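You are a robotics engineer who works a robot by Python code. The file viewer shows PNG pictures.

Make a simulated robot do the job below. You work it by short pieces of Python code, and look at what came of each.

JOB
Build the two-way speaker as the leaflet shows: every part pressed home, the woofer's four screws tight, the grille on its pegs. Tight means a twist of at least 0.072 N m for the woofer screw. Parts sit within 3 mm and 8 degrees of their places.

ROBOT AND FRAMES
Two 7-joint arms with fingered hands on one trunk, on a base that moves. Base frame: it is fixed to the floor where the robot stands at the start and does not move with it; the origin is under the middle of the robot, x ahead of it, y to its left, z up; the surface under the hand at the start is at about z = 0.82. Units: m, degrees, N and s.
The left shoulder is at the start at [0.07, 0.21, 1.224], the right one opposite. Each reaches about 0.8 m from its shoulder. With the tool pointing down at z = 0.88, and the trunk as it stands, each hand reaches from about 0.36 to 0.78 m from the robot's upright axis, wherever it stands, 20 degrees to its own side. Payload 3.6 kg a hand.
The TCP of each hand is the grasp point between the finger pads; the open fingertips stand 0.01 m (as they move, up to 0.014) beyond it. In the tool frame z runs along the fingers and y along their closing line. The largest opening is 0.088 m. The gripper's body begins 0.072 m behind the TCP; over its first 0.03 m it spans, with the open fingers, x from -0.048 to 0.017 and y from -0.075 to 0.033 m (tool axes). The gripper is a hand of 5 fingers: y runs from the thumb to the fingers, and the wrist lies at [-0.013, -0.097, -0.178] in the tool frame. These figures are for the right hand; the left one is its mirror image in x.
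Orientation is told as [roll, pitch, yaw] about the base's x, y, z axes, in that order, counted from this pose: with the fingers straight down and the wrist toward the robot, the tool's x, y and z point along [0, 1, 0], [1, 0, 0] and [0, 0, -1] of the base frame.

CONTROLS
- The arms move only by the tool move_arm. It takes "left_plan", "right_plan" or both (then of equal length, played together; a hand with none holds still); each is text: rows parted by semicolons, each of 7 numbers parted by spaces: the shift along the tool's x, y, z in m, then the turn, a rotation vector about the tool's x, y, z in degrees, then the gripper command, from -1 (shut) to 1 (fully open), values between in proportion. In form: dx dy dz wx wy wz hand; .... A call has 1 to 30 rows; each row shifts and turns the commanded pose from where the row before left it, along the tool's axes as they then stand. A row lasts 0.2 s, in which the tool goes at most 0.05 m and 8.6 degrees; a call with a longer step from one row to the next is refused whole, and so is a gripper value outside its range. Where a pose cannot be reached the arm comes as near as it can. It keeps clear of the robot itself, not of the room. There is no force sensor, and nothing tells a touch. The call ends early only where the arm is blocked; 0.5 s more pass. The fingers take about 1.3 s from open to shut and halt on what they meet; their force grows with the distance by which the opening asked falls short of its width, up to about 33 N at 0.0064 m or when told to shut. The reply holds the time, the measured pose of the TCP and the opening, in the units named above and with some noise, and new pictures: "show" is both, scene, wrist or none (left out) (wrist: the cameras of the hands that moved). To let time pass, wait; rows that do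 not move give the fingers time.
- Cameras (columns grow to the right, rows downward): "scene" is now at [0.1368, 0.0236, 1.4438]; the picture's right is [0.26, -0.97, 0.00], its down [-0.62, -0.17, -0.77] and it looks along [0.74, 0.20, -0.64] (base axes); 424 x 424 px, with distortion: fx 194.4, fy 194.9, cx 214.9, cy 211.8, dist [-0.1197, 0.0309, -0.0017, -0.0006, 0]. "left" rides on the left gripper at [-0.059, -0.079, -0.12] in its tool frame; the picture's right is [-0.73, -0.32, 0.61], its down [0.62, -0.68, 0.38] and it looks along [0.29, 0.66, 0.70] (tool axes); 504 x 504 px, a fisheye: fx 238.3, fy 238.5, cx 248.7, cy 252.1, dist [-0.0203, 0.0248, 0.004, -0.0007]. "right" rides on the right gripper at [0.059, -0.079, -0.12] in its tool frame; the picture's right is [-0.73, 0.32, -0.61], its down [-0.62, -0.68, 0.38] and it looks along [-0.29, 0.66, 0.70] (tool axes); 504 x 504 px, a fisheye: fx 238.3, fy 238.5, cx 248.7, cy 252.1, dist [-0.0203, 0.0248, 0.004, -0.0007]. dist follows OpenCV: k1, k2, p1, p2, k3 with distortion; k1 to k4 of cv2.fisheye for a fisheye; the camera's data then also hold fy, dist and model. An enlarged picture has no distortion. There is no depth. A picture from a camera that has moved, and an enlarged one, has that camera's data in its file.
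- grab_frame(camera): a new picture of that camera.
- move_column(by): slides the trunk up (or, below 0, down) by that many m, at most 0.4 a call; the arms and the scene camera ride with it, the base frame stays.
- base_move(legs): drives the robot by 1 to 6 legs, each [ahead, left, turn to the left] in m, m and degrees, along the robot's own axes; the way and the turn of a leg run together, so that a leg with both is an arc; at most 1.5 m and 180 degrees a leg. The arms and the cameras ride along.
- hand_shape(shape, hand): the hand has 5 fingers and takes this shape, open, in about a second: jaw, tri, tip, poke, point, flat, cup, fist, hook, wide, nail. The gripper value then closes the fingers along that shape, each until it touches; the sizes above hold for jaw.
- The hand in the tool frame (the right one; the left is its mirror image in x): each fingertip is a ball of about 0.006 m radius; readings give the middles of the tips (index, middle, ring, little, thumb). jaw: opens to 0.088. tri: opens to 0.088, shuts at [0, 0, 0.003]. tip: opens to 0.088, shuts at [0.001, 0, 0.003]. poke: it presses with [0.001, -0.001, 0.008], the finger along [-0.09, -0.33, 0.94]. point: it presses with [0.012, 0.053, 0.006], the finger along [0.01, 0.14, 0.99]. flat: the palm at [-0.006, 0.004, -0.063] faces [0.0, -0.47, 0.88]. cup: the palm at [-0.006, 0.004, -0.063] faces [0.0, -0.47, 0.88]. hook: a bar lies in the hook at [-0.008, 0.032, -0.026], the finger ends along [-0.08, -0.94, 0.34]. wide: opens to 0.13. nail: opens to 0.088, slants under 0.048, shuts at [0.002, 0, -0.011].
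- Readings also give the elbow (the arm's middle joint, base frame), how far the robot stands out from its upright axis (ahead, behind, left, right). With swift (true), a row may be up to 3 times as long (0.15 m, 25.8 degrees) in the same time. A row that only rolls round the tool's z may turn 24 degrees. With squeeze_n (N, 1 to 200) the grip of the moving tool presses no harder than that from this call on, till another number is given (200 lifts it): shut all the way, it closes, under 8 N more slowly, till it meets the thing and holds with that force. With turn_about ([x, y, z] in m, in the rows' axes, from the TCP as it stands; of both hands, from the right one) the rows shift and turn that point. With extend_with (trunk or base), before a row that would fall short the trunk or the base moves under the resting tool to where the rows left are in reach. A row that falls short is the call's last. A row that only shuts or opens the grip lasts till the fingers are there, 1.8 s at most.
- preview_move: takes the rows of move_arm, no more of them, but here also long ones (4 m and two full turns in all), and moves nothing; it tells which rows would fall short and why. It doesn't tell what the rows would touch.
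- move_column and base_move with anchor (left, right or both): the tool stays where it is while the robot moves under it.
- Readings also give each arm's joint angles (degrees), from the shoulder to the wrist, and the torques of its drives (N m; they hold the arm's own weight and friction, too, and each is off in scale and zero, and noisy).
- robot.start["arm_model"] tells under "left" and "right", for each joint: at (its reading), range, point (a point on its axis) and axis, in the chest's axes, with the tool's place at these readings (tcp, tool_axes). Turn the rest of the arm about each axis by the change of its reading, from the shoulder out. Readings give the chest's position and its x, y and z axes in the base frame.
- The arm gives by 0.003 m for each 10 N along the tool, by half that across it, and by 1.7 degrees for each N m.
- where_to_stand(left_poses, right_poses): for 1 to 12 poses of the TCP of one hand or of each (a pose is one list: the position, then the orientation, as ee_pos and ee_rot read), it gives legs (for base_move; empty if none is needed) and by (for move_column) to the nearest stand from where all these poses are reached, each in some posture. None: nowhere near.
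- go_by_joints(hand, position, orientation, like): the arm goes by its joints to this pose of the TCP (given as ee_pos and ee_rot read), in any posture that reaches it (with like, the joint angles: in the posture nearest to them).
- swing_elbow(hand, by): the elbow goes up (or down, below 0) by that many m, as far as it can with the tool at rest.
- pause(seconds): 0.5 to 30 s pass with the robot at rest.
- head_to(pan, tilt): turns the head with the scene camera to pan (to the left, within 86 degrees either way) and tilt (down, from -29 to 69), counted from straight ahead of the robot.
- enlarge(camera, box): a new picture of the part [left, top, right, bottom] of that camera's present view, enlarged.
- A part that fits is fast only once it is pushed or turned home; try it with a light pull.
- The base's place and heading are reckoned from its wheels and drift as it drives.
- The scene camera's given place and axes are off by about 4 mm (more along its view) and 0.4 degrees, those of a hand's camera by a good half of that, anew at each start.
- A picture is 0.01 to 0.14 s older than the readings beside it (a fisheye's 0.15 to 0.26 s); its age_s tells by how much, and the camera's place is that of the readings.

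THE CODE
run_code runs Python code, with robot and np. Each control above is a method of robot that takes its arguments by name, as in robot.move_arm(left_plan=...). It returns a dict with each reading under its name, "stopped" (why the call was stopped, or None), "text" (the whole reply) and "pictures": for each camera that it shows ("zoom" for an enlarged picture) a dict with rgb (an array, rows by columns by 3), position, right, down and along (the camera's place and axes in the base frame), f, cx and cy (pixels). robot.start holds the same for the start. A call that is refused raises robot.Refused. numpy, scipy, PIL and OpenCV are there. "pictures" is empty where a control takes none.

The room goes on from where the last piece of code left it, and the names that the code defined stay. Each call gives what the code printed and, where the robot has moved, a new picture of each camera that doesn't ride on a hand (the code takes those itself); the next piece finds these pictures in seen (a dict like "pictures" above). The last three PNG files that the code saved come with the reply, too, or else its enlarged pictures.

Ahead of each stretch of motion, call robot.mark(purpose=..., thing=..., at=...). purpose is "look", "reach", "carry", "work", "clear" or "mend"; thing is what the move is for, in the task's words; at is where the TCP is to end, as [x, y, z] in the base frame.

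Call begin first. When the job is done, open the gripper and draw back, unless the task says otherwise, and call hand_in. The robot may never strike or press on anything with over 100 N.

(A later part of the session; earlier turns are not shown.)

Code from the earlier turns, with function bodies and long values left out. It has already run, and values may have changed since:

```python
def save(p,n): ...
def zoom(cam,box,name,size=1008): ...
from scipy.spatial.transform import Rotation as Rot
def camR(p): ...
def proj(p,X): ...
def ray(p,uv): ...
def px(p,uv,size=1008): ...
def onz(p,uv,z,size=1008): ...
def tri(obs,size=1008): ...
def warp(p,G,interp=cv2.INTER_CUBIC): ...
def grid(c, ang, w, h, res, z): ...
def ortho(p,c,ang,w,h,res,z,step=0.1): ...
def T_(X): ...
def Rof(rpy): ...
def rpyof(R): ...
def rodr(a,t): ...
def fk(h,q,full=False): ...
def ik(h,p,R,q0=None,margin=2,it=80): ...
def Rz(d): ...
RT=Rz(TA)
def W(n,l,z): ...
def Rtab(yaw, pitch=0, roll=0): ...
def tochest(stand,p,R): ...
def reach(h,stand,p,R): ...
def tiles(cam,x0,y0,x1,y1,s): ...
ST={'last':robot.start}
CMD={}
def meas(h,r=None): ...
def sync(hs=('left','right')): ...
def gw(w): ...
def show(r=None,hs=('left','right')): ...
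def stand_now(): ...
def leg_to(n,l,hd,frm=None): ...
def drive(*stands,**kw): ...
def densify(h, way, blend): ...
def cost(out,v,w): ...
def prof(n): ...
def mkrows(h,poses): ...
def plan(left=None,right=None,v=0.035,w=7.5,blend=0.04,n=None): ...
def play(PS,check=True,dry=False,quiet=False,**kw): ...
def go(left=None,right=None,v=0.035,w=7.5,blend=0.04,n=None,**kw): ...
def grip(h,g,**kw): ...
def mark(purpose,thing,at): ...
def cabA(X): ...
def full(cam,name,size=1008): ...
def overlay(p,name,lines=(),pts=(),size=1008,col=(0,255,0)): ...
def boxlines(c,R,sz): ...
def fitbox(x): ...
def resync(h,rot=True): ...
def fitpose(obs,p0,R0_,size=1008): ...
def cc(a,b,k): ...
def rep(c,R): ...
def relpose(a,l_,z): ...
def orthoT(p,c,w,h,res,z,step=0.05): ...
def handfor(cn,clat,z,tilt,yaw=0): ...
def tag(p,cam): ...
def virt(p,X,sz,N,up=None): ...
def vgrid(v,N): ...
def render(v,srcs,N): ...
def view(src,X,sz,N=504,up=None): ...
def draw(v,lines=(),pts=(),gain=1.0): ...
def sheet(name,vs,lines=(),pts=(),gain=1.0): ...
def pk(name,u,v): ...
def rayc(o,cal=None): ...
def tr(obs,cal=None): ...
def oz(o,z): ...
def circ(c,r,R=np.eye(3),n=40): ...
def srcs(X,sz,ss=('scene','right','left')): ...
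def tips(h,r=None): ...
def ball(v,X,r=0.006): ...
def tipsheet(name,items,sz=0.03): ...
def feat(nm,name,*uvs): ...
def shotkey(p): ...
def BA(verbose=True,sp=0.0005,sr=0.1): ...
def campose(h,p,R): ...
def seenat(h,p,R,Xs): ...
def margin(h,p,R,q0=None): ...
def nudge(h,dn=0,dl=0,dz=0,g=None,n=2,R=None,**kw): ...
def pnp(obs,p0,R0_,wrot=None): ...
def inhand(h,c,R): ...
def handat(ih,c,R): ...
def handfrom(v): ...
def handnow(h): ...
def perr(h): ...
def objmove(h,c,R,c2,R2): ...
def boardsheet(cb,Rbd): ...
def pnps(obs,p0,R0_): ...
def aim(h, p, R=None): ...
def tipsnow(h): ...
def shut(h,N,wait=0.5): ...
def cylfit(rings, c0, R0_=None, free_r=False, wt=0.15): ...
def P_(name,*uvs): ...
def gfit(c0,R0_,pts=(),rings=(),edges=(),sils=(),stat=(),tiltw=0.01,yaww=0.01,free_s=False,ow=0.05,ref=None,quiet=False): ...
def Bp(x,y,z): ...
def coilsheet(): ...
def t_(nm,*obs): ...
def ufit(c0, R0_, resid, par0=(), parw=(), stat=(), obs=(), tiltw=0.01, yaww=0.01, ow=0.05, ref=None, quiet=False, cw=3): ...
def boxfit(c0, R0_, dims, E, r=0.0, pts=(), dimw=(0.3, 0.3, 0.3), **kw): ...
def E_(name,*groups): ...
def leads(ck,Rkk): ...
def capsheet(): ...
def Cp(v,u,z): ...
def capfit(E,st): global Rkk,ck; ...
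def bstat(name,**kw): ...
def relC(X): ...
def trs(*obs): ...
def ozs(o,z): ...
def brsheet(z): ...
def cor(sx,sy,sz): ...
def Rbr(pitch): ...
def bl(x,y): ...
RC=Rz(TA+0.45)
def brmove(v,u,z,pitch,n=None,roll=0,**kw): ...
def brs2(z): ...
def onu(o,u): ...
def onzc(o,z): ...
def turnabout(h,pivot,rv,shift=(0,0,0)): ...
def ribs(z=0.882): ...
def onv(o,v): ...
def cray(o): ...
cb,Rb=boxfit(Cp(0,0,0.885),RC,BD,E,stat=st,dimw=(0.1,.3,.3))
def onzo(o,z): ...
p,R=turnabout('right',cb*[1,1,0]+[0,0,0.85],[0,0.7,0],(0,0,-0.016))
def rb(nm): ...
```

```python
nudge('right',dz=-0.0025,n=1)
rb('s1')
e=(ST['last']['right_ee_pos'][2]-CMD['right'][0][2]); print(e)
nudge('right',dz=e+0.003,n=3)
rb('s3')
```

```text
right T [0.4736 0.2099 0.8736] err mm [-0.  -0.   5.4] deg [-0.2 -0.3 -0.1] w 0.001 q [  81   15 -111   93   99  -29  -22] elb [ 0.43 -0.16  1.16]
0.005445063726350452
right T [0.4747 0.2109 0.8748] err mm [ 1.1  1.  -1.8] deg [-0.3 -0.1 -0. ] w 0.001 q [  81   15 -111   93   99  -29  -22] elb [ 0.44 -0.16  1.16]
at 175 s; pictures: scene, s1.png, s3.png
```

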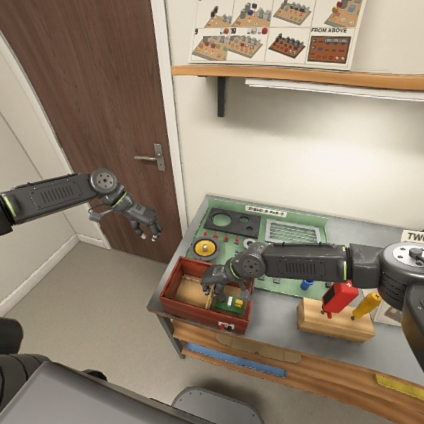

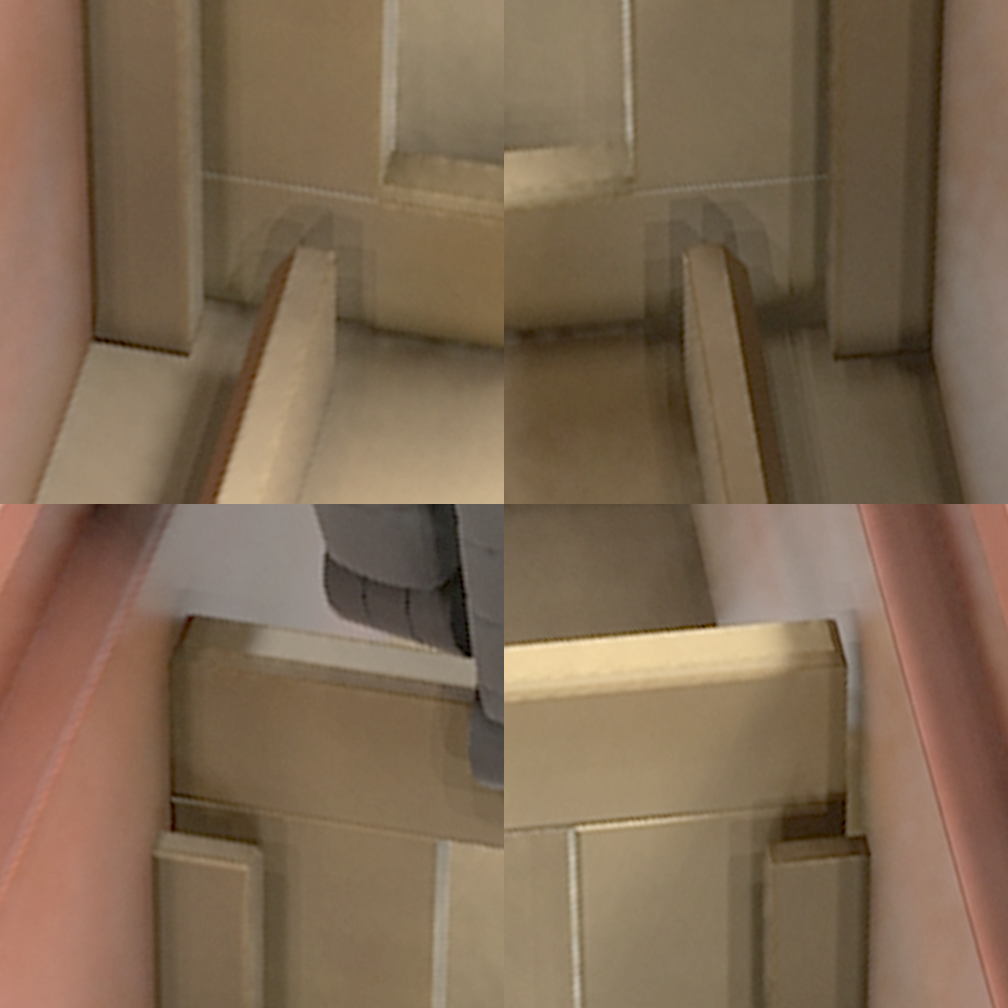

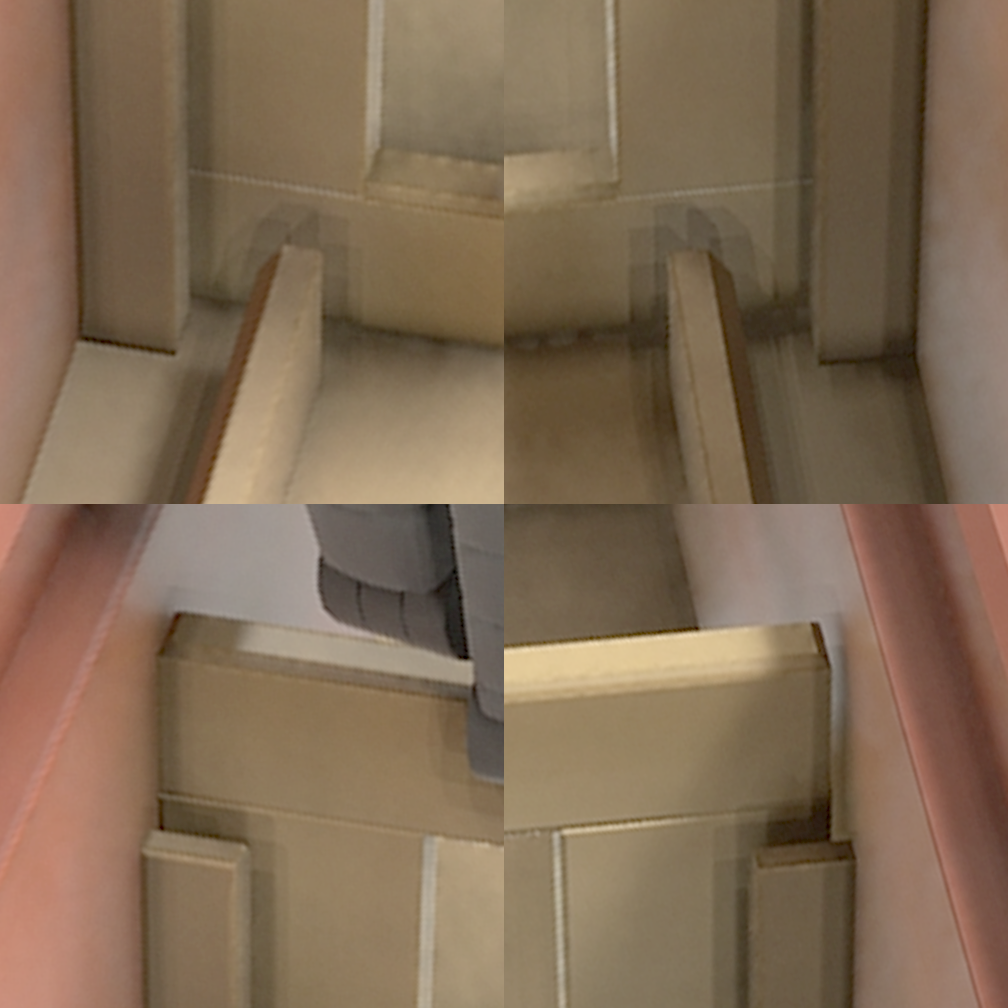

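```python
S=stand_now(); print(S)
for h in ('right','left'):
  print(h)
  for nm,pos,pts_ in (('far',(0.514,0.275,0.893),(15,22)),('near',(0.432,0.275,0.893),(-15,-22)),('pick1',(0.653,0.006,0.879),(0,8,-8)),('pick2',(0.711,0.006,0.879),(0,8,-8))):
    for yaw in (0,180):
      for pt in pts_:
        out=[]
        for roll in (-20,0,10,20,30):
            q,e,P=reach(h,S,W(*pos),Rtab(yaw,pt if yaw==0 else -pt,roll)); out.append('%d:%s'%(roll,'ok%d'%q[5] if e<1e-3 else '--'))
        print(nm,yaw,pt,out)
```

```text
(np.float64(0.06664173967142407), np.float64(0.10645129653304436), 0.7000000000000011, 1.2209)
right
far 0 15 ['-20:--', '0:ok-79', '10:ok-79', '20:ok-79', '30:ok-63']
far 0 22 ['-20:--', '0:ok-73', '10:ok-79', '20:ok-63', '30:ok-58']
far 180 15 ['-20:ok-73', '0:--', '10:--', '20:--', '30:--']
far 180 22 ['-20:ok-68', '0:--', '10:--', '20:--', '30:--']
near 0 -15 ['-20:--', '0:ok-71', '10:ok-69', '20:ok-69', '30:ok-70']
near 0 -22 ['-20:--', '0:ok-69', '10:ok-67', '20:ok-66', '30:ok-66']
near 180 -15 ['-20:--', '0:--', '10:--', '20:--', '30:--']
near 180 -22 ['-20:--', '0:--', '10:--', '20:--', '30:--']
pick1 0 0 ['-20:ok-72', '0:ok-64', '10:ok-58', '20:ok-51', '30:ok-43']
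pick1 0 8 ['-20:ok-76', '0:ok-66', '10:ok-57', '20:ok-48', '30:ok-38']
pick1 0 -8 ['-20:ok-70', '0:ok-62', '10:ok-58', '20:ok-53', '30:ok-47']
pick1 180 0 ['-20:--', '0:--', '10:--', '20:--', '30:--']
pick1 180 8 ['-20:--', '0:--', '10:--', '20:--', '30:--']
pick1 180 -8 ['-20:--', '0:--', '10:--', '20:--', '30:--']
pick2 0 0 ['-20:ok-68', '0:ok-59', '10:ok-54', '20:ok-48', '30:ok-41']
pick2 0 8 ['-20:ok-71', '0:ok-60', '10:ok-52', '20:ok-44', '30:ok-35']
pick2 0 -8 ['-20:ok-68', '0:ok-59', '10:ok-55', '20:ok-51', '30:ok-47']
pick2 180 0 ['-20:--', '0:--', '10:--', '20:--', '30:--']
pick2 180 8 ['-20:--', '0:--', '10:--', '20:--', '30:--']
pick2 180 -8 ['-20:--', '0:--', '10:--', '20:--', '30:--']
left
far 0 15 ['-20:ok-45', '0:ok-73', '10:ok-72', '20:ok-70', '30:ok-69']
far 0 22 ['-20:ok-41', '0:ok-67', '10:ok-66', '20:ok-63', '30:ok-64']
far 180 15 ['-20:ok-79', '0:ok-76', '10:ok-75', '20:ok-75', '30:ok-76']
far 180 22 ['-20:ok-76', '0:ok-72', '10:ok-71', '20:ok-70', '30:ok-71']
near 0 -15 ['-20:ok-58', '0:ok-73', '10:ok-76', '20:ok-76', '30:ok-76']
near 0 -22 ['-20:ok-60', '0:ok-70', '10:ok-73', '20:ok-74', '30:ok-74']
near 180 -15 ['-20:--', '0:--', '10:--', '20:ok79', '30:ok79']
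near 180 -22 ['-20:--', '0:--', '10:--', '20:--', '30:--']
pick1 0 0 ['-20:ok-55', '0:ok-66', '10:ok-71', '20:ok-75', '30:--']
pick1 0 8 ['-20:ok-55', '0:ok-68', '10:ok-73', '20:ok-77', '30:--']
pick1 0 -8 ['-20:ok-55', '0:ok-65', '10:ok-70', '20:--', '30:--']
pick1 180 0 ['-20:--', '0:--', '10:--', '20:--', '30:--']
pick1 180 8 ['-20:--', '0:--', '10:--', '20:--', '30:--']
pick1 180 -8 ['-20:--', '0:--', '10:--', '20:--', '30:--']
pick2 0 0 ['-20:ok-46', '0:ok-56', '10:--', '20:--', '30:--']
pick2 0 8 ['-20:ok-45', '0:ok-58', '10:ok-60', '20:--', '30:--']
pick2 0 -8 ['-20:ok-48', '0:--', '10:--', '20:--', '30:--']
pick2 180 0 ['-20:--', '0:--', '10:--', '20:--', '30:--']
pick2 180 8 ['-20:--', '0:--', '10:--', '20:--', '30:--']
pick2 180 -8 ['-20:--', '0:--', '10:--', '20:--', '30:--']
at 175 s; pictures: none, as the robot has not moved
```

```python
p0,Rc_=CMD['right']
mark('clear','brace',p0+[0,0,0.09])
grip('right',gw(0.022),squeeze_n=200,quiet=True)
way=[(p0+[0,0,0.075],Rc_,gw(0.024)),(W(0.55,0.10,0.99),Rtab(45,0,5),gw(0.03)),(W(0.648,0.006,0.945),Rtab(0,0,3),gw(0.032))]
play(plan(right=way),dry=True)
go(right=[way[0]]+way[1:],blend=0.04)
Pd=W(0.653,0.006,0.86)
sheet('s1',[view('right',Pd+W(0.02,0,0),0.17,1008)],gain=1.2); sheet('s2',[view('scene',Pd+W(0.02,0,0),0.17,1008)],gain=1.2); sheet('s3',[view('left',Pd+W(0.02,0,0),0.17,1008)],gain=1.2)
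```

```text
16 rows every row is in reach
right fingertips at the last pose, as now bent (base frame): [[0.639, 0.188, 0.942], [0.643, 0.173, 0.941], [0.625, 0.152, 0.99], [0.626, 0.143, 0.995], [0.609, 0.172, 0.942]]
right T [0.6488 0.0066 0.9442] err mm [ 0.8  0.6 -0.8] deg [-0.   0.1  0.1] w 0.0324 q [  94   33 -114   99   50  -55   86] elb [ 0.41 -0.25  1.23]
at 181 s; pictures: scene, s1.png, s2.png, s3.png
```

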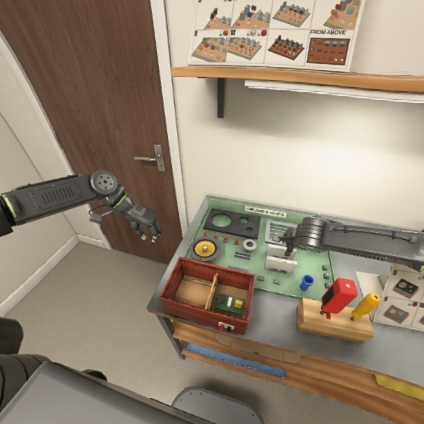

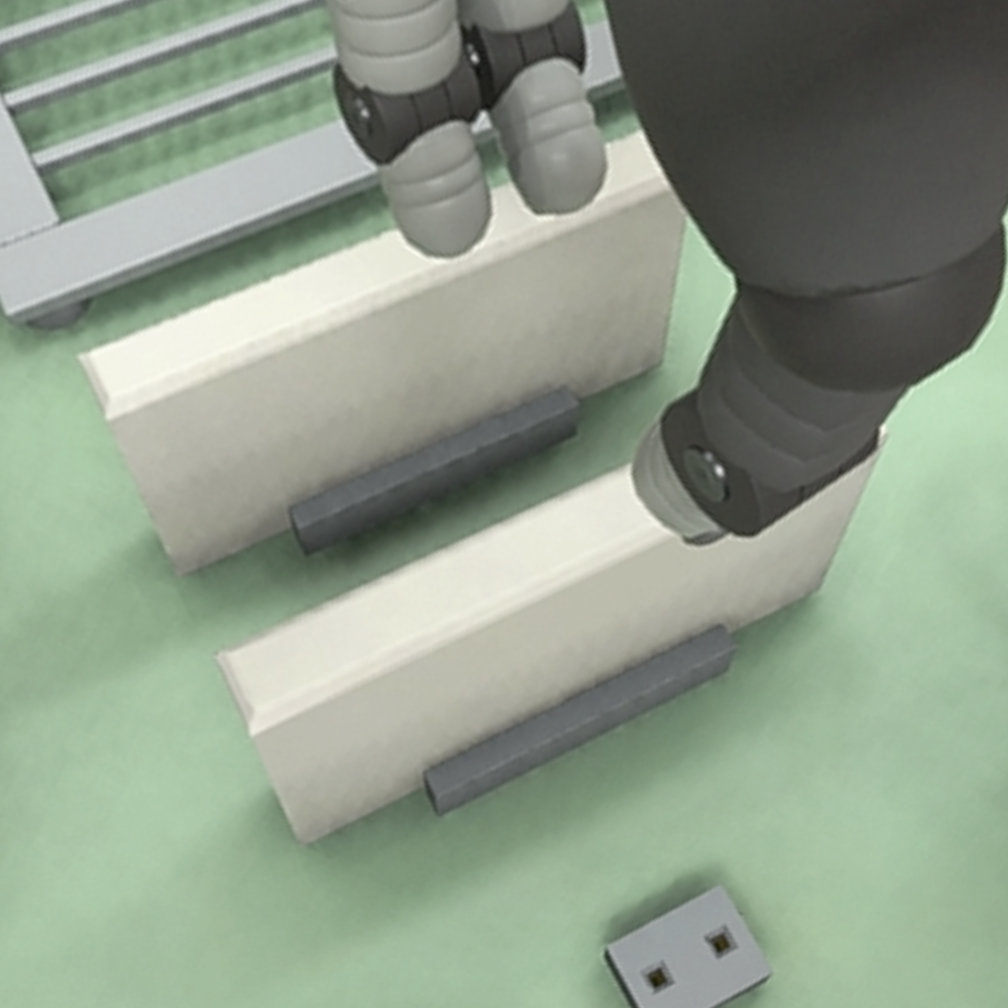

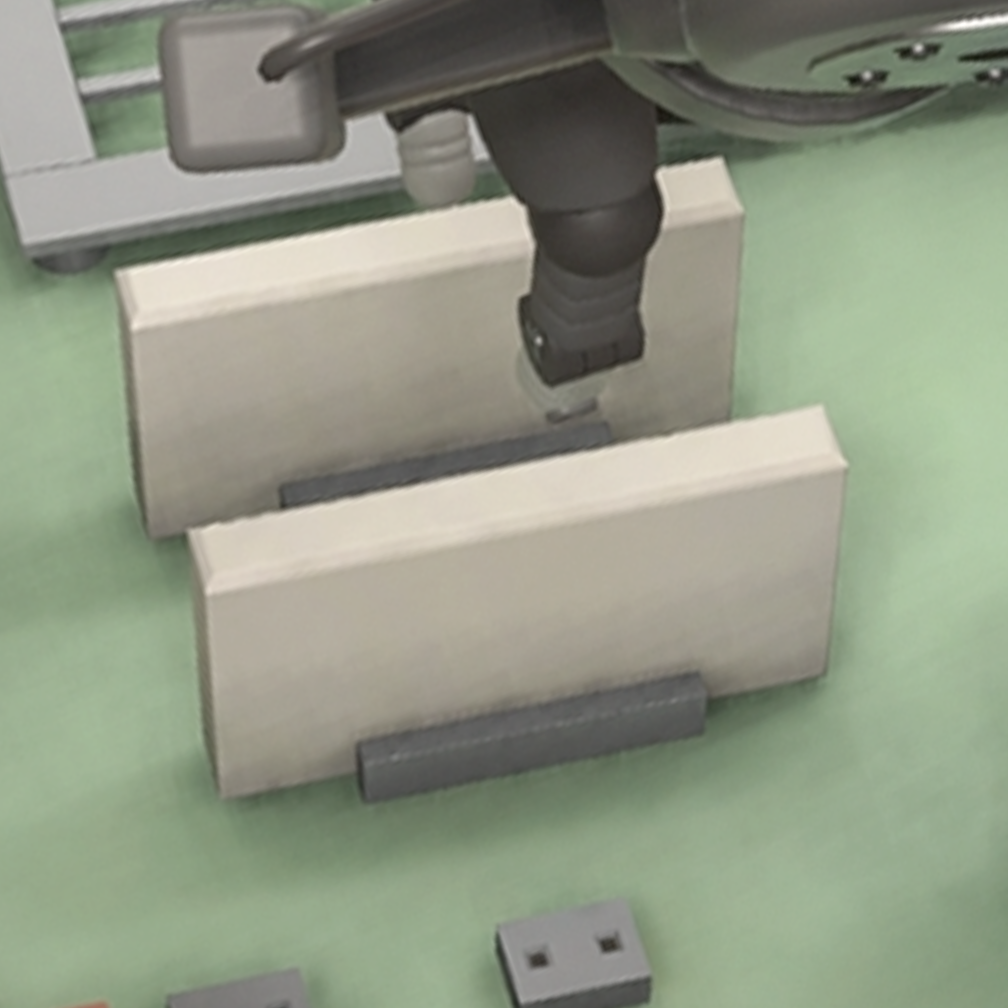

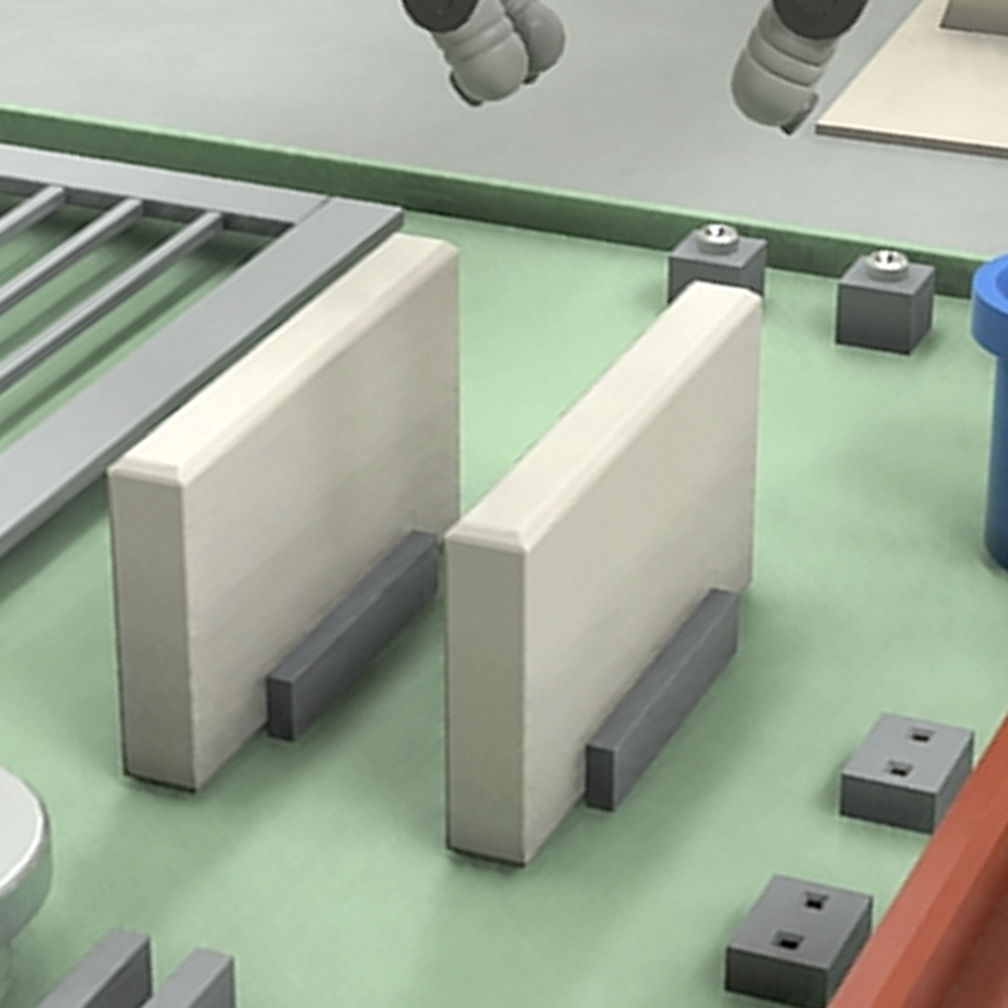

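```python
NLT,FLT,NLB,FLB,NRB,NRT,FRT,FRB=(-1,1,1),(1,1,1),(-1,1,0),(1,1,0),(-1,-1,0),(-1,-1,1),(1,-1,1),(1,-1,0)
def EE(name,*a): return [(pk(name,*uv),sg) for sg,uv in a]
EA=EE('s1',(NLT,(251,735)),(FLT,(216,655)),(NLB,(303,843)),(NRB,(822,588)),(NRT,(887,434)))+EE('s2',(NLT,(208,594)),(FLT,(188,532)),(NLB,(222,798)),(NRB,(826,676)),(NRT,(848,466)))+EE('s3',(FLT,(446,540)),(NLT,(527,551)),(FLB,(449,847)),(NLB,(524,862)),(NRT,(762,299)),(NRB,(752,583)))
EB=EE('s1',(NLT,(108,419)),(FLT,(78,355)),(NLB,(181,574)),(NRB,(663,364)))+EE('s2',(NLT,(134,329)),(FLT,(115,271)),(NLB,(152,540)),(NRT,(744,212)))+EE('s3',(FLT,(109,470)),(NLT,(183,483)),(FLB,(124,773)),(NLB,(194,790)),(NRT,(459,250)))
pA,RA=boxfit(W(0.653,0.006,0.8235),RT,(0.0135,0.105,0.057),EA,dimw=(.05,.05,.05),ref='right'); print(ufit.res.round(1))
pB,RB=boxfit(W(0.711,0.006,0.8235),RT,(0.0135,0.105,0.057),EB,dimw=(.05,.05,.05),ref='right'); print(ufit.res.round(1))
print([T_(x) for x in tipsnow('right')])
print(ST['last']['right_fingertips'])
```

```text
centre [0.6511 0.0065 0.8276] rpy [-0.28 -0.17 -0.07] par [ 13.09 105.68  55.6 ] rms 0.19 max 0.46 {'right': [-0.0, -0.0, -0.0], 'scene': [2.9, 0.5, -3.3], 'left': [-2.3, 2.5, 3.7]}
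[ 0.1 -0.2  0.  -0.1 -0.  -0.1 -0.3  0.  -0.1  0.2  0.5 -0.1  0.2 -0.3  0.2  0.1  0.2  0.1  0.2 -0.2  0.1 -0.1 -0.1 -0.1  0.  -0.1  0.  -0.2  0.2 -0.2  0.1
 -0.2  0.4  0.1  0.3 -0.3  0.  -0.   0.1 -0.1  0.2 -0.3 -0.2  0.  -0.3  0.1 -0.2  0.5]
centre [0.7091 0.0064 0.8277] rpy [-0.42 -0.58 -0.15] par [ 13.27 105.53  56.32] rms 0.13 max 0.31 {'right': [0.0, -0.0, -0.0], 'scene': [2.7, 0.2, -3.0], 'left': [-3.6, 2.7, 4.3]}
[ 0.1  0.   0.1 -0.  -0.2 -0.1 -0.3  0.1 -0.2  0.3  0.1  0.2  0.1  0.3  0.1  0.1 -0.3  0.1  0.  -0.   0.  -0.2 -0.  -0.2  0.  -0.   0.1 -0.   0.1 -0.2  0.
  0.   0.  -0.1 -0.  -0.   0.  -0.   0.1]
[array([0.6697, 0.0168, 0.9412]), array([0.6701, 0.0011, 0.9404]), array([ 0.6415, -0.0142,  0.99  ]), array([ 0.6413, -0.0242,  0.9946]), array([0.6259, 0.0087, 0.9423])]
[[0.0079, 0.022, 0.0034], [-0.0078, 0.0224, 0.0034], [-0.0207, -0.0064, -0.0467], [-0.0304, -0.0066, -0.0518], [-0.0002, -0.0218, 0.0021]]
at 181 s; pictures: none, as the robot has not moved
```

```python
tgt=W(0.6507,0.0060,0.8835)
mark('reach','damping pad',tgt)
go(right=[(tgt,Rtab(0,0,3),gw(0.026))],n=5)
sheet('s1',[view('left',W(0.651,0.006,0.90),0.10,1008)],gain=1.2); sheet('s2',[view('right',W(0.651,0.006,0.88),0.08,1008)],gain=1.2)
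```

```text
right T [0.6507 0.0059 0.8824] err mm [ 0.  -0.1 -1.1] deg [0.  0.1 0. ] w 0.0272 q [  86   30 -116   93   42  -51   90] elb [ 0.42 -0.24  1.2 ]
at 182 s; pictures: scene, s1.png, s2.png
```

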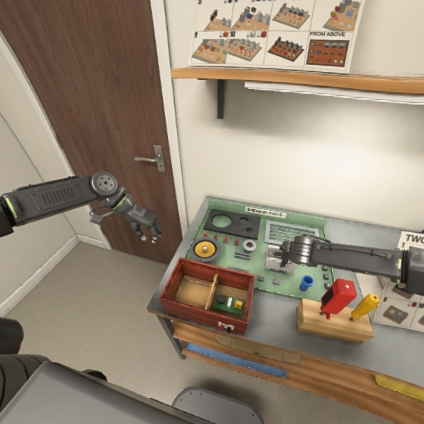

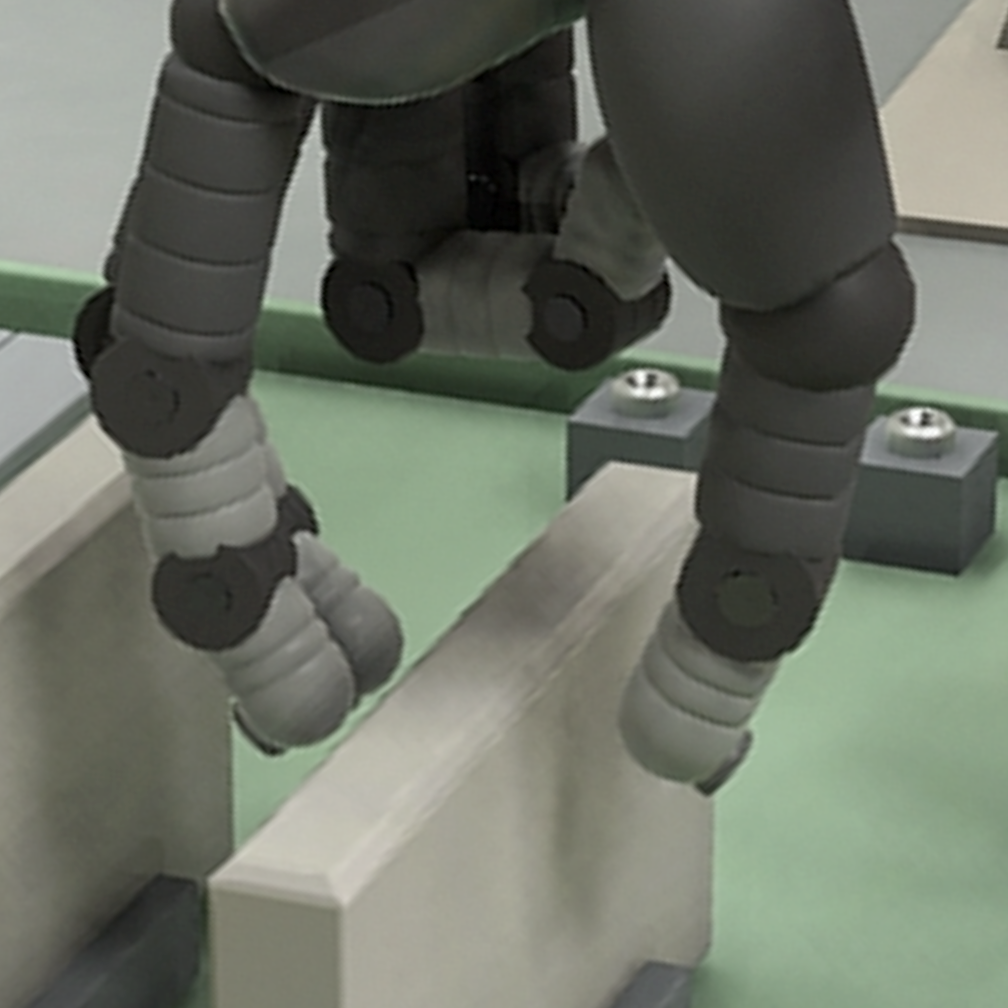

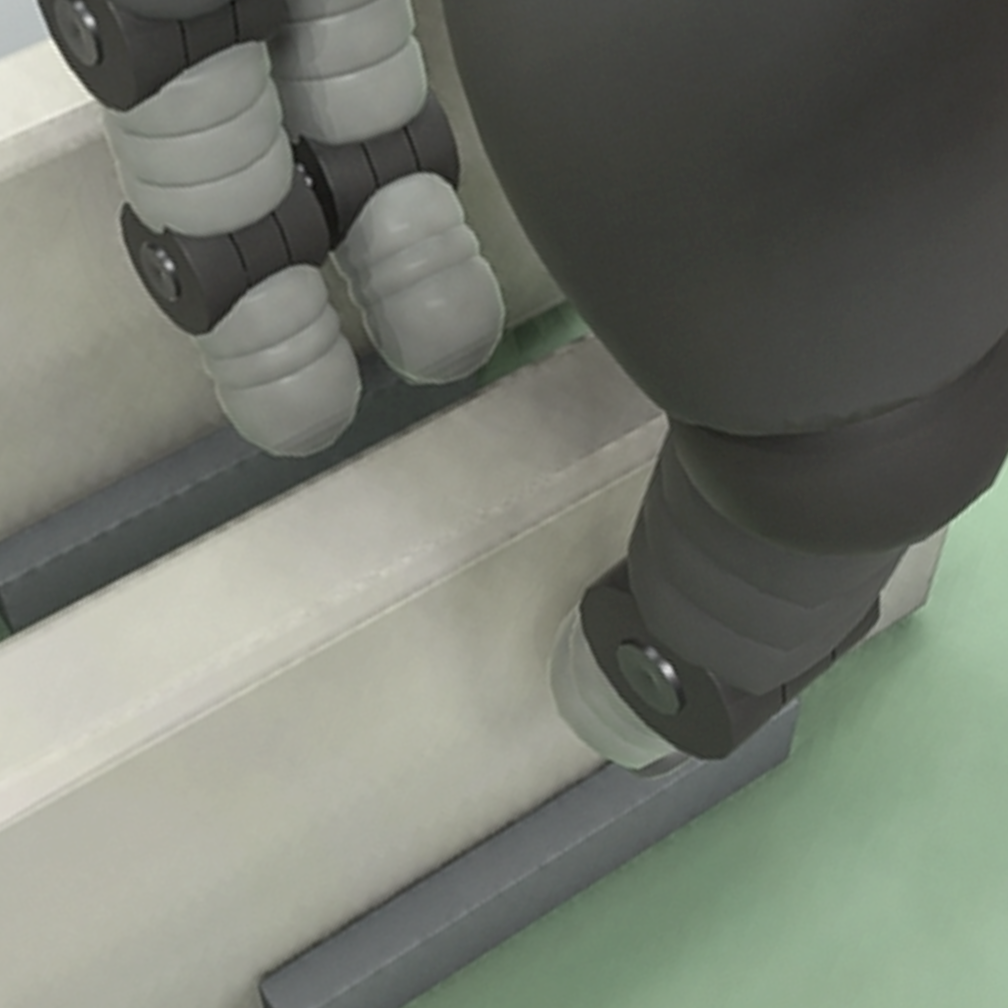

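```python
def onl(o,l,off=0):
    c,d=rayc(o); c=RT.T@(c+off); d=RT.T@d; return ((c+d*(l-c[1])/d[1])*1000).round(1)
o=np.array([0,0,0.])
lc=0.0065-0.0025
for nm,uv,l in (('idx',(297,688),.008),('mid',(350,640),-.008),('thumb',(678,722),0),('FLT',(210,884),.0528),('NLT',(342,903),.0528),('FRtop',(607,463),-.0515),('DIPi',(212,590),.008),('PIPi',(160,392),.008),('MCP',(225,30),.008),('IPt',(748,594),0),('MCPt',(818,300),0),('tb',(885,170),0)):
    print(nm,onl(pk('s1',*uv),lc+l))
print([T_(x) for x in tipsnow('right')])
```

```text
idx [670.7  12.  878.5]
mid [671.7  -4.  876.9]
thumb [632.7   4.  877.7]
FLT [660.3  56.8 879.3]
NLT [646.9  56.8 879.8]
FRtop [659.5 -47.5 881.7]
DIPi [679.9  12.  887.8]
PIPi [685.1  12.  908.5]
MCP [677.2  12.  947.4]
IPt [625.6   4.  892.8]
MCPt [619.    4.  924.7]
tb [612.7   4.  938.8]
[array([0.6703, 0.0148, 0.8798]), array([ 0.6711, -0.    ,  0.8777]), array([ 0.6451, -0.0151,  0.9283]), array([ 0.6449, -0.0251,  0.9329]), array([0.6312, 0.0083, 0.8812])]
at 182 s; pictures: none, as the robot has not moved
```

```python
nudge('right',dn=0.0008,dz=-0.003,n=1,quiet=True)
shut('right',6)
sheet('s1',[view('left',W(0.651,0.006,0.895),0.11,1008)],gain=1.2)
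```

```text
width 0.0085 [[0.0068, 0.0082, 0.0033], [-0.0067, 0.0084, 0.0027], [-0.0003, -0.0146, 0.0031]]
at 185 s; pictures: scene, s1.png
```

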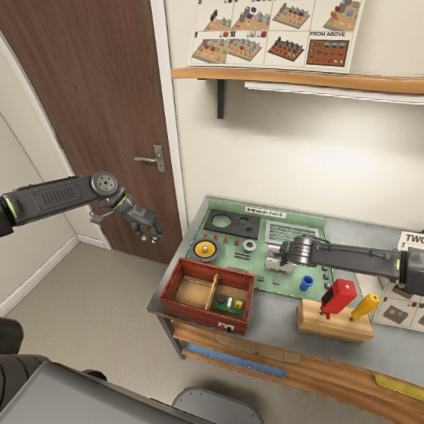

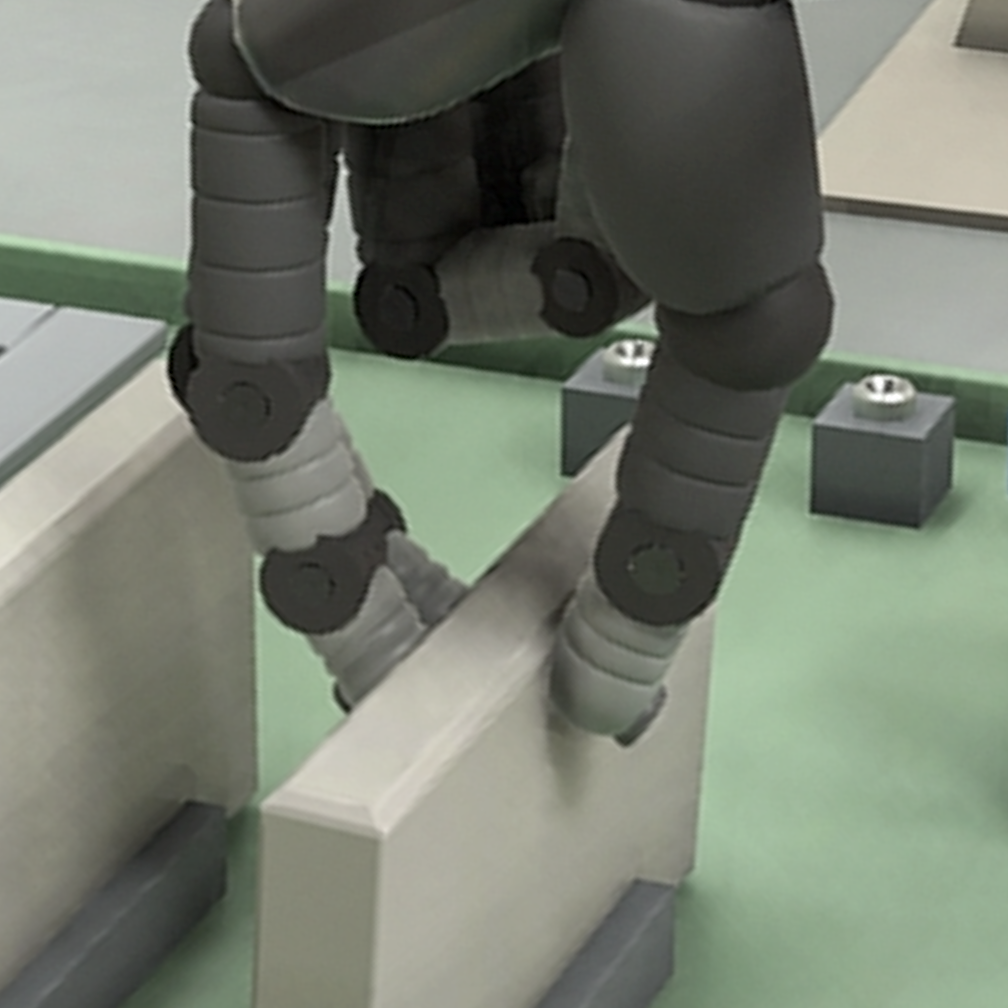

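```python
lc=0.004
J={}
for nm,uv,l in (('thumb',(604,684),0.0018),('FLT',(262,808),.0528),('NLT',(384,836),.0528),('DIPi',(314,582),.015),('PIPi',(247,403),.016),('PIPm',(195,372),-.003),('MCP',(235,45),.012),('IPt',(655,568),0.009),('MCPt',(748,305),0.002),('tb',(800,20),0.002)):
    J[nm]=onl(pk('s1',*uv),lc+l); print(nm,J[nm])
# side-view model: s outward from the pad face on that side, h above the pad top
top=881.0
fing=[(5.0,-6.5,6),(J['DIPi'][0]-J['FLT'][0],J['DIPi'][2]-top,6),(J['PIPi'][0]-J['FLT'][0],J['PIPi'][2]-top,7.5),(J['MCP'][0]-J['FLT'][0],J['MCP'][2]-top,8)]
thum=[(5.0,-6.5,6.5),(J['NLT'][0]-J['IPt'][0],J['IPt'][2]-top,7),(J['NLT'][0]-J['MCPt'][0],J['MCPt'][2]-top,9.5),(J['NLT'][0]-J['tb'][0]-10,J['tb'][2]-top,10)]
print(np.round(fing,1),np.round(thum,1))
def clearance(ch,al,zb,gap=0.5):
    a=np.radians(al); up=np.array([-np.sin(a),np.cos(a)]); out=np.array([np.cos(a),np.sin(a)]); O=np.array([-gap,zb])+57*up; best=99
    for (s1,h1,r1),(s2,h2,r2) in zip(ch[:-1],ch[1:]):
        for t in np.linspace(0,1,11):
            P=O+(s1+(s2-s1)*t)*out+(h1+(h2-h1)*t)*up; r=r1+(r2-r1)*t
            for vx,zt in ((0,907),(5,919)):
                d=np.hypot(max(vx-P[0],0),max(P[1]-zt,0)); best=min(best,d-r)
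    return best
for al in (10,15,20,25,30):
    print(al,'rail stop zb',round(845.5-(16-0.5-13.2*np.cos(np.radians(al)))/np.tan(np.radians(al))+13.2*np.sin(np.radians(al)),1),[(zb,round(clearance(fing,al,zb),1),round(clearance(thum,al,zb),1)) for zb in (865,855,848,843,838)])
```

```text
thumb [638.9   5.8 874.6]
FLT [657.3  56.8 879.9]
NLT [643.8  56.8 879.2]
DIPi [667.7  19.  887.7]
PIPi [674.8  20.  908. ]
PIPm [689.7   1.  902.3]
MCP [677.1  16.  946.9]
IPt [630.6  13.  892.9]
MCPt [623.    6.  921.6]
tb [618.    6.  953.6]
[[ 5.  -6.5  6. ]
 [10.4  6.7  6. ]
 [17.5 27.   7.5]
 [19.8 65.9  8. ]] [[ 5.  -6.5  6.5]
 [13.2 11.9  7. ]
 [20.8 40.6  9.5]
 [15.8 72.6 10. ]]
10 rail stop zb 833.6 [(865, np.float64(2.4), np.float64(1.6)), (855, np.float64(-2.0), np.float64(-2.7)), (848, np.float64(-3.5), np.float64(-4.4)), (843, np.float64(-4.6), np.float64(-5.9)), (838, np.float64(-5.7), np.float64(-7.0))]
15 rail stop zb 838.7 [(865, np.float64(5.9), np.float64(5.4)), (855, np.float64(2.4), np.float64(1.8)), (848, np.float64(1.5), np.float64(0.5)), (843, np.float64(0.9), np.float64(-0.4)), (838, np.float64(0.2), np.float64(-1.3))]
20 rail stop zb 841.5 [(865, np.float64(8.9), np.float64(8.4)), (855, np.float64(7.0), np.float64(6.2)), (848, np.float64(6.7), np.float64(5.6)), (843, np.float64(6.5), np.float64(5.1)), (838, np.float64(6.2), np.float64(4.7))]
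25 rail stop zb 843.5 [(865, np.float64(12.3), np.float64(11.8)), (855, np.float64(11.3), np.float64(10.8)), (848, np.float64(11.3), np.float64(10.7)), (843, np.float64(11.3), np.float64(10.7)), (838, np.float64(11.3), np.float64(10.7))]
30 rail stop zb 845.1 [(865, np.float64(15.8), np.float64(15.3)), (855, np.float64(15.4), np.float64(14.9)), (848, np.float64(15.4), np.float64(14.9)), (843, np.float64(15.4), np.float64(14.9)), (838, np.float64(15.4), np.float64(14.9))]
at 185 s; pictures: none, as the robot has not moved
```

```python
PD=np.array([0.0132,0.1056,0.0557])
def Rpad(al,side): return RC@Rot.from_euler('y',-side*al,degrees=True).as_matrix()   # top leans inward
def padpose(side,al,gap,zb,u=0.0582):
    R=Rpad(al,side); return Cp(side*(0.063-gap),u,zb)-R@np.array([side*PD[0]/2,0,0]),R
Rnow=RT@Rot.from_euler('y',-1.5,degrees=True).as_matrix(); cnow=pA+W(-0.001,0,0)
c2,R2=padpose(1,19,0.006,0.918)
p,R=objmove('right',cnow,Rnow,c2,R2); print(T_(p))
p0,Rh=CMD['right']
way=[(p0+[0,0,0.045],Rh,None),(W(0.615,0.07,0.995),Rtab(0,6,3),None),(p+W(0.01,-0.02,0.026),R,None),(p,R,None)]
play(plan(right=way),dry=True)
mark('carry','damping pad',p+[0,0,-0.075])
go(right=way,blend=0.025)
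def padsheet(side,z):
    X=Cp(side*0.045,0.058,z)
    sheet('s1',[view('left',X,0.17,1008)],gain=1.2); sheet('s2',[view('scene',X,0.19,1008)],gain=1.2); sheet('s3',[view('right',X,0.17,1008)],gain=1.2)
padsheet(1,0.91)
```

```text
[0.5091 0.2748 0.967 ]
13 rows every row is in reach
right fingertips at the last pose, as now bent (base frame): [[0.426, 0.408, 0.965], [0.43, 0.395, 0.964], [0.406, 0.371, 1.011], [0.407, 0.361, 1.015], [0.408, 0.396, 0.958]]
right T [0.5094 0.2766 0.9655] err mm [ 0.4  1.8 -1.5] deg [-0.4 -0.1 -0.2] w 0.0084 q [ 103  -19 -122   98   48  -81  132] elb [0.42 0.02 1.28]
at 188 s; pictures: scene, s1.png, s2.png, s3.png
```

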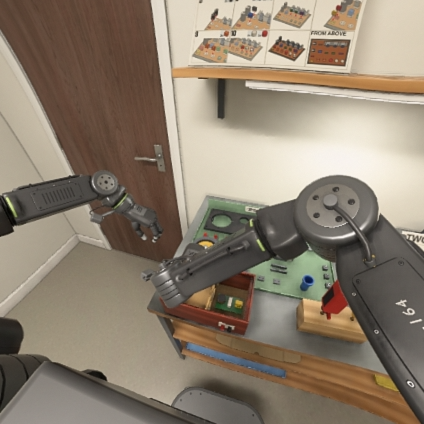

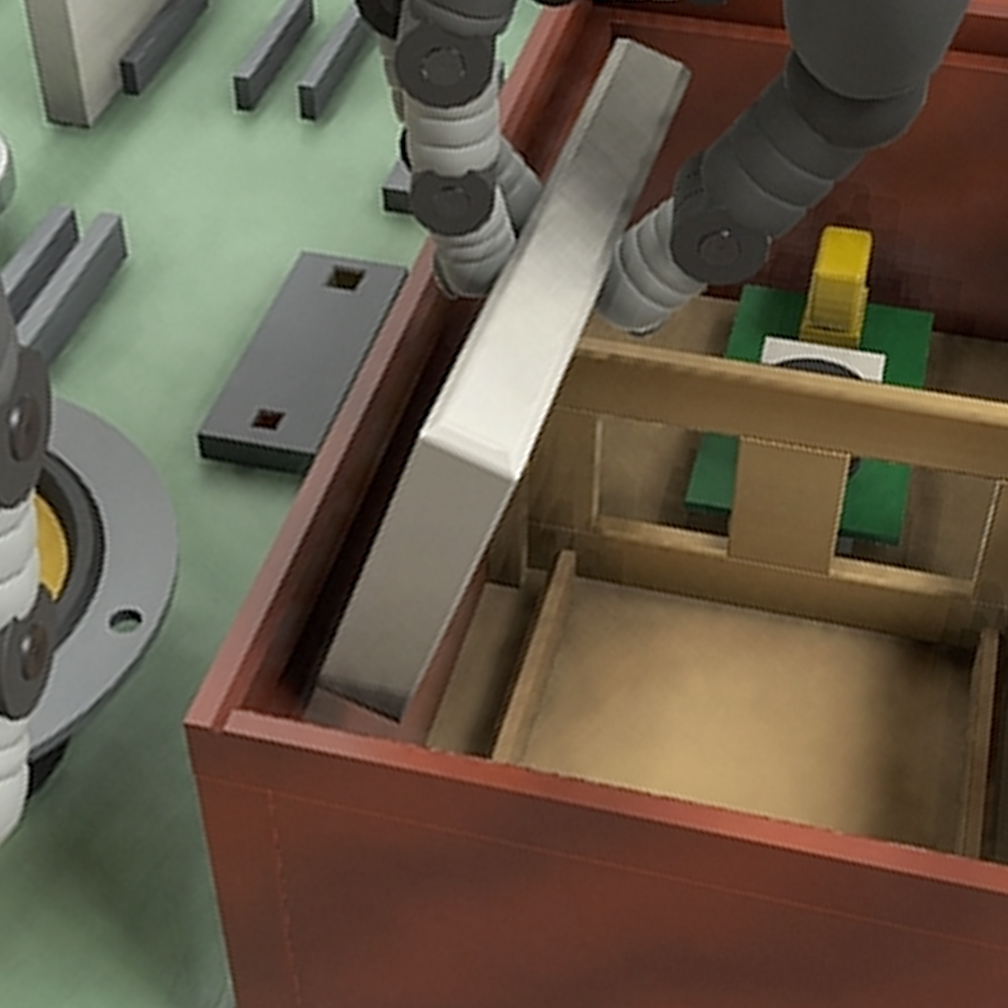

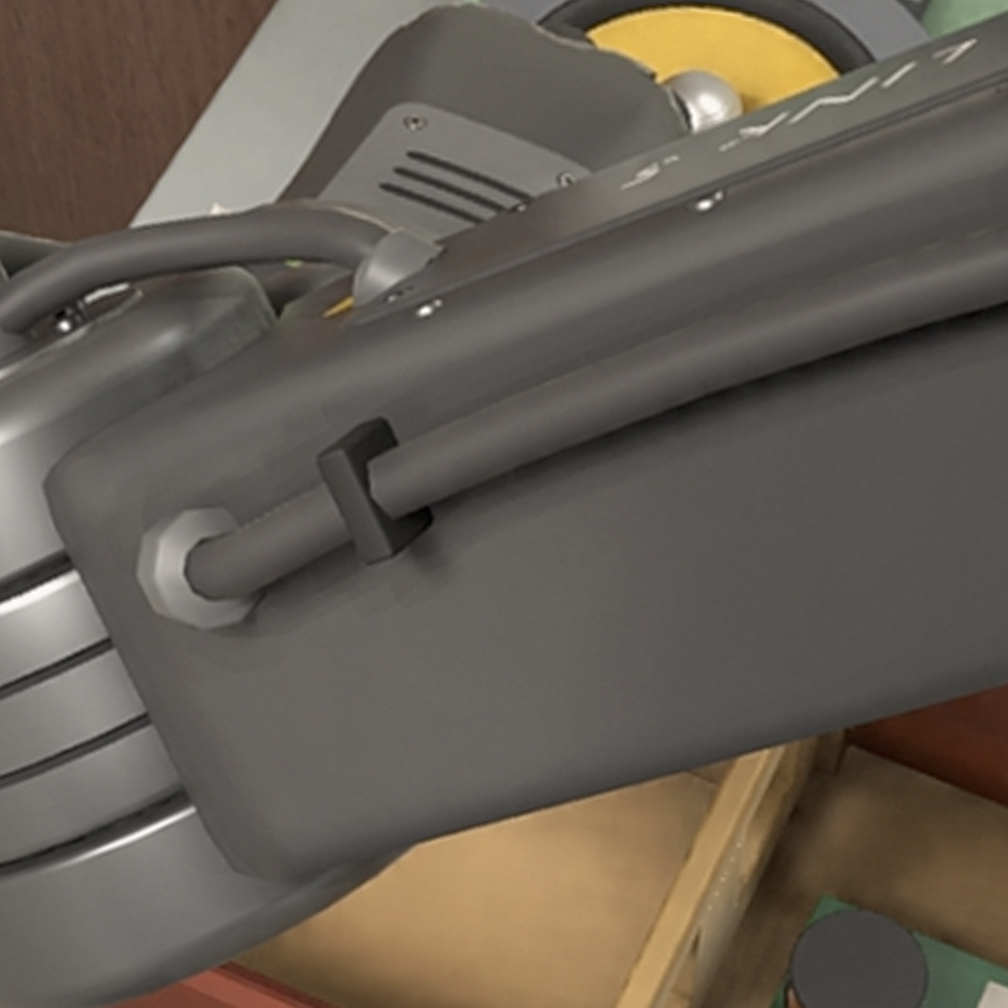

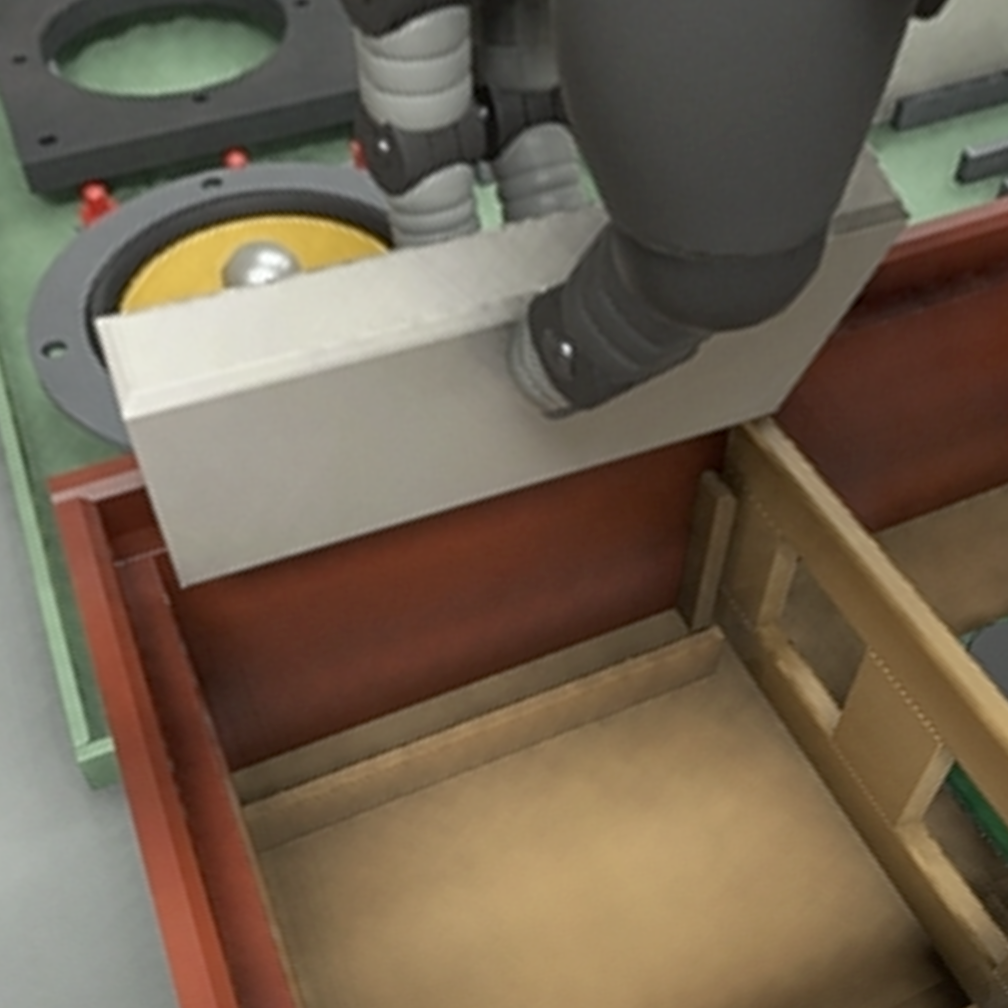

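```python
E=EE('s1',(FLT,(421,438)),(NLT,(515,482)),(FLB,(319,683)),(NLB,(401,722)),(NRT,(691,74)))+EE('s3',(FLT,(95,320)),(NLT,(126,419)),(NLB,(183,588)),(NRB,(775,412)),(NRT,(908,218)))
st=bstat('s1',fl=(686,501),nl=(903,540),fr=(744,285),nr=(933,314))+[(pk('s1',186,724),Cp(.07475,.1255,.919)),(pk('s3',50,481),Cp(.07475,.1255,.919)),(pk('s3',232,771),Cp(.0632,.1138,.8305)),(pk('s3',697,628),Cp(.0555,.002,.8305)),(pk('s1',521,587),Cp(.0555,.002,.8305))]
cb,Rb=boxfit(c2,R2,PD,E,stat=st,dimw=(1,1,1)); print(ufit.res.round(1))
def padrep(side):
    for nm,sg in (('outer-left-bottom',(side,1)),('outer-right-bottom',(side,-1)),('inner-left-bottom',(-side,1)),('inner-right-bottom',(-side,-1))): print(nm,relC(cb+Rb@np.array([sg[0]*PD[0]/2,sg[1]*PD[1]/2,0])))
padrep(1)
print('rail top left/right, wall foot',onzo(pk('s3',243,806),.8455),onzo(pk('s3',716,626),.8455),onzo(pk('s3',680,608),.8305),'rail foot',onzo(pk('s3',260,851),.8305),onzo(pk('s3',718,670),.8305))
```

```text
centre [0.5247 0.2752 0.9148] rpy [  0.   -18.42  -1.57] par [ 13.34 105.85  55.69] rms 0.30 max 1.05 {'left': [-0.3, 2.5, 1.9], 'right': [0.6, -0.6, 1.4]}
[ 0.2 -0.1  0.2  0.1 -0.2  0.3  0.1 -0.1  0.1  0.3 -0.2  0.3  0.2 -0.1  0.2 -0.4  0.1 -0.5 -0.2  0.4 -0.1 -0.1 -0.2 -0.2 -0.2  0.2 -0.3  0.   0.1 -0.1 -0.1
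  0.2 -0.3  0.2  0.1 -0.  -0.2  0.1 -0.2 -0.3 -0.  -0.1 -0.5  0.2 -0.4  1.1 -0.1  1.  -0.1  0.1 -0.  -0.  -0.6  0.2 -0.1  0.1 -0.1]
outer-left-bottom [ 60.  110.6 916.9]
outer-right-bottom [ 56.3   5.1 916.9]
inner-left-bottom [ 47.5 111.1 912.7]
inner-right-bottom [ 43.8   5.5 912.7]
rail top left/right, wall foot [ 45.8 113.5 845.5] [ 45.8   5.6 845.5] [ 62.3   3.5 830.5] rail foot [ 43.  113.2 830.5] [ 43.3   4.2 830.5]
at 188 s; pictures: none, as the robot has not moved
```

```python
o=ufit.off['right']
way=[]
for gap,zb in ((0.004,0.905),(0.0015,0.852)):
    c2,R2=padpose(1,19,gap,zb); p,R=objmove('right',cb-o,Rb,c2-o,R2); way.append((p,R,None))
play(plan(right=way,n=7),dry=True)
go(right=way,n=7,blend=0.005)
X=Cp(0.045,0.058,0.87)
sheet('s1',[view('left',X,0.15,1008)],gain=1.3); sheet('s3',[view('right',X,0.17,1008)],gain=1.3)
```

```text
7 rows every row is in reach
right fingertips at the last pose, as now bent (base frame): [[0.43, 0.41, 0.9], [0.434, 0.394, 0.9], [0.411, 0.371, 0.95], [0.412, 0.36, 0.953], [0.411, 0.397, 0.893]]
right T [0.5129 0.2731 0.9013] err mm [ 1.1 -1.3 -0.6] deg [-0.3 -0.1 -0.4] w 0.0085 q [  90  -18 -126   92   36  -81  132] elb [0.42 0.02 1.21]
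at 190 s; pictures: scene, s1.png, s3.png
```

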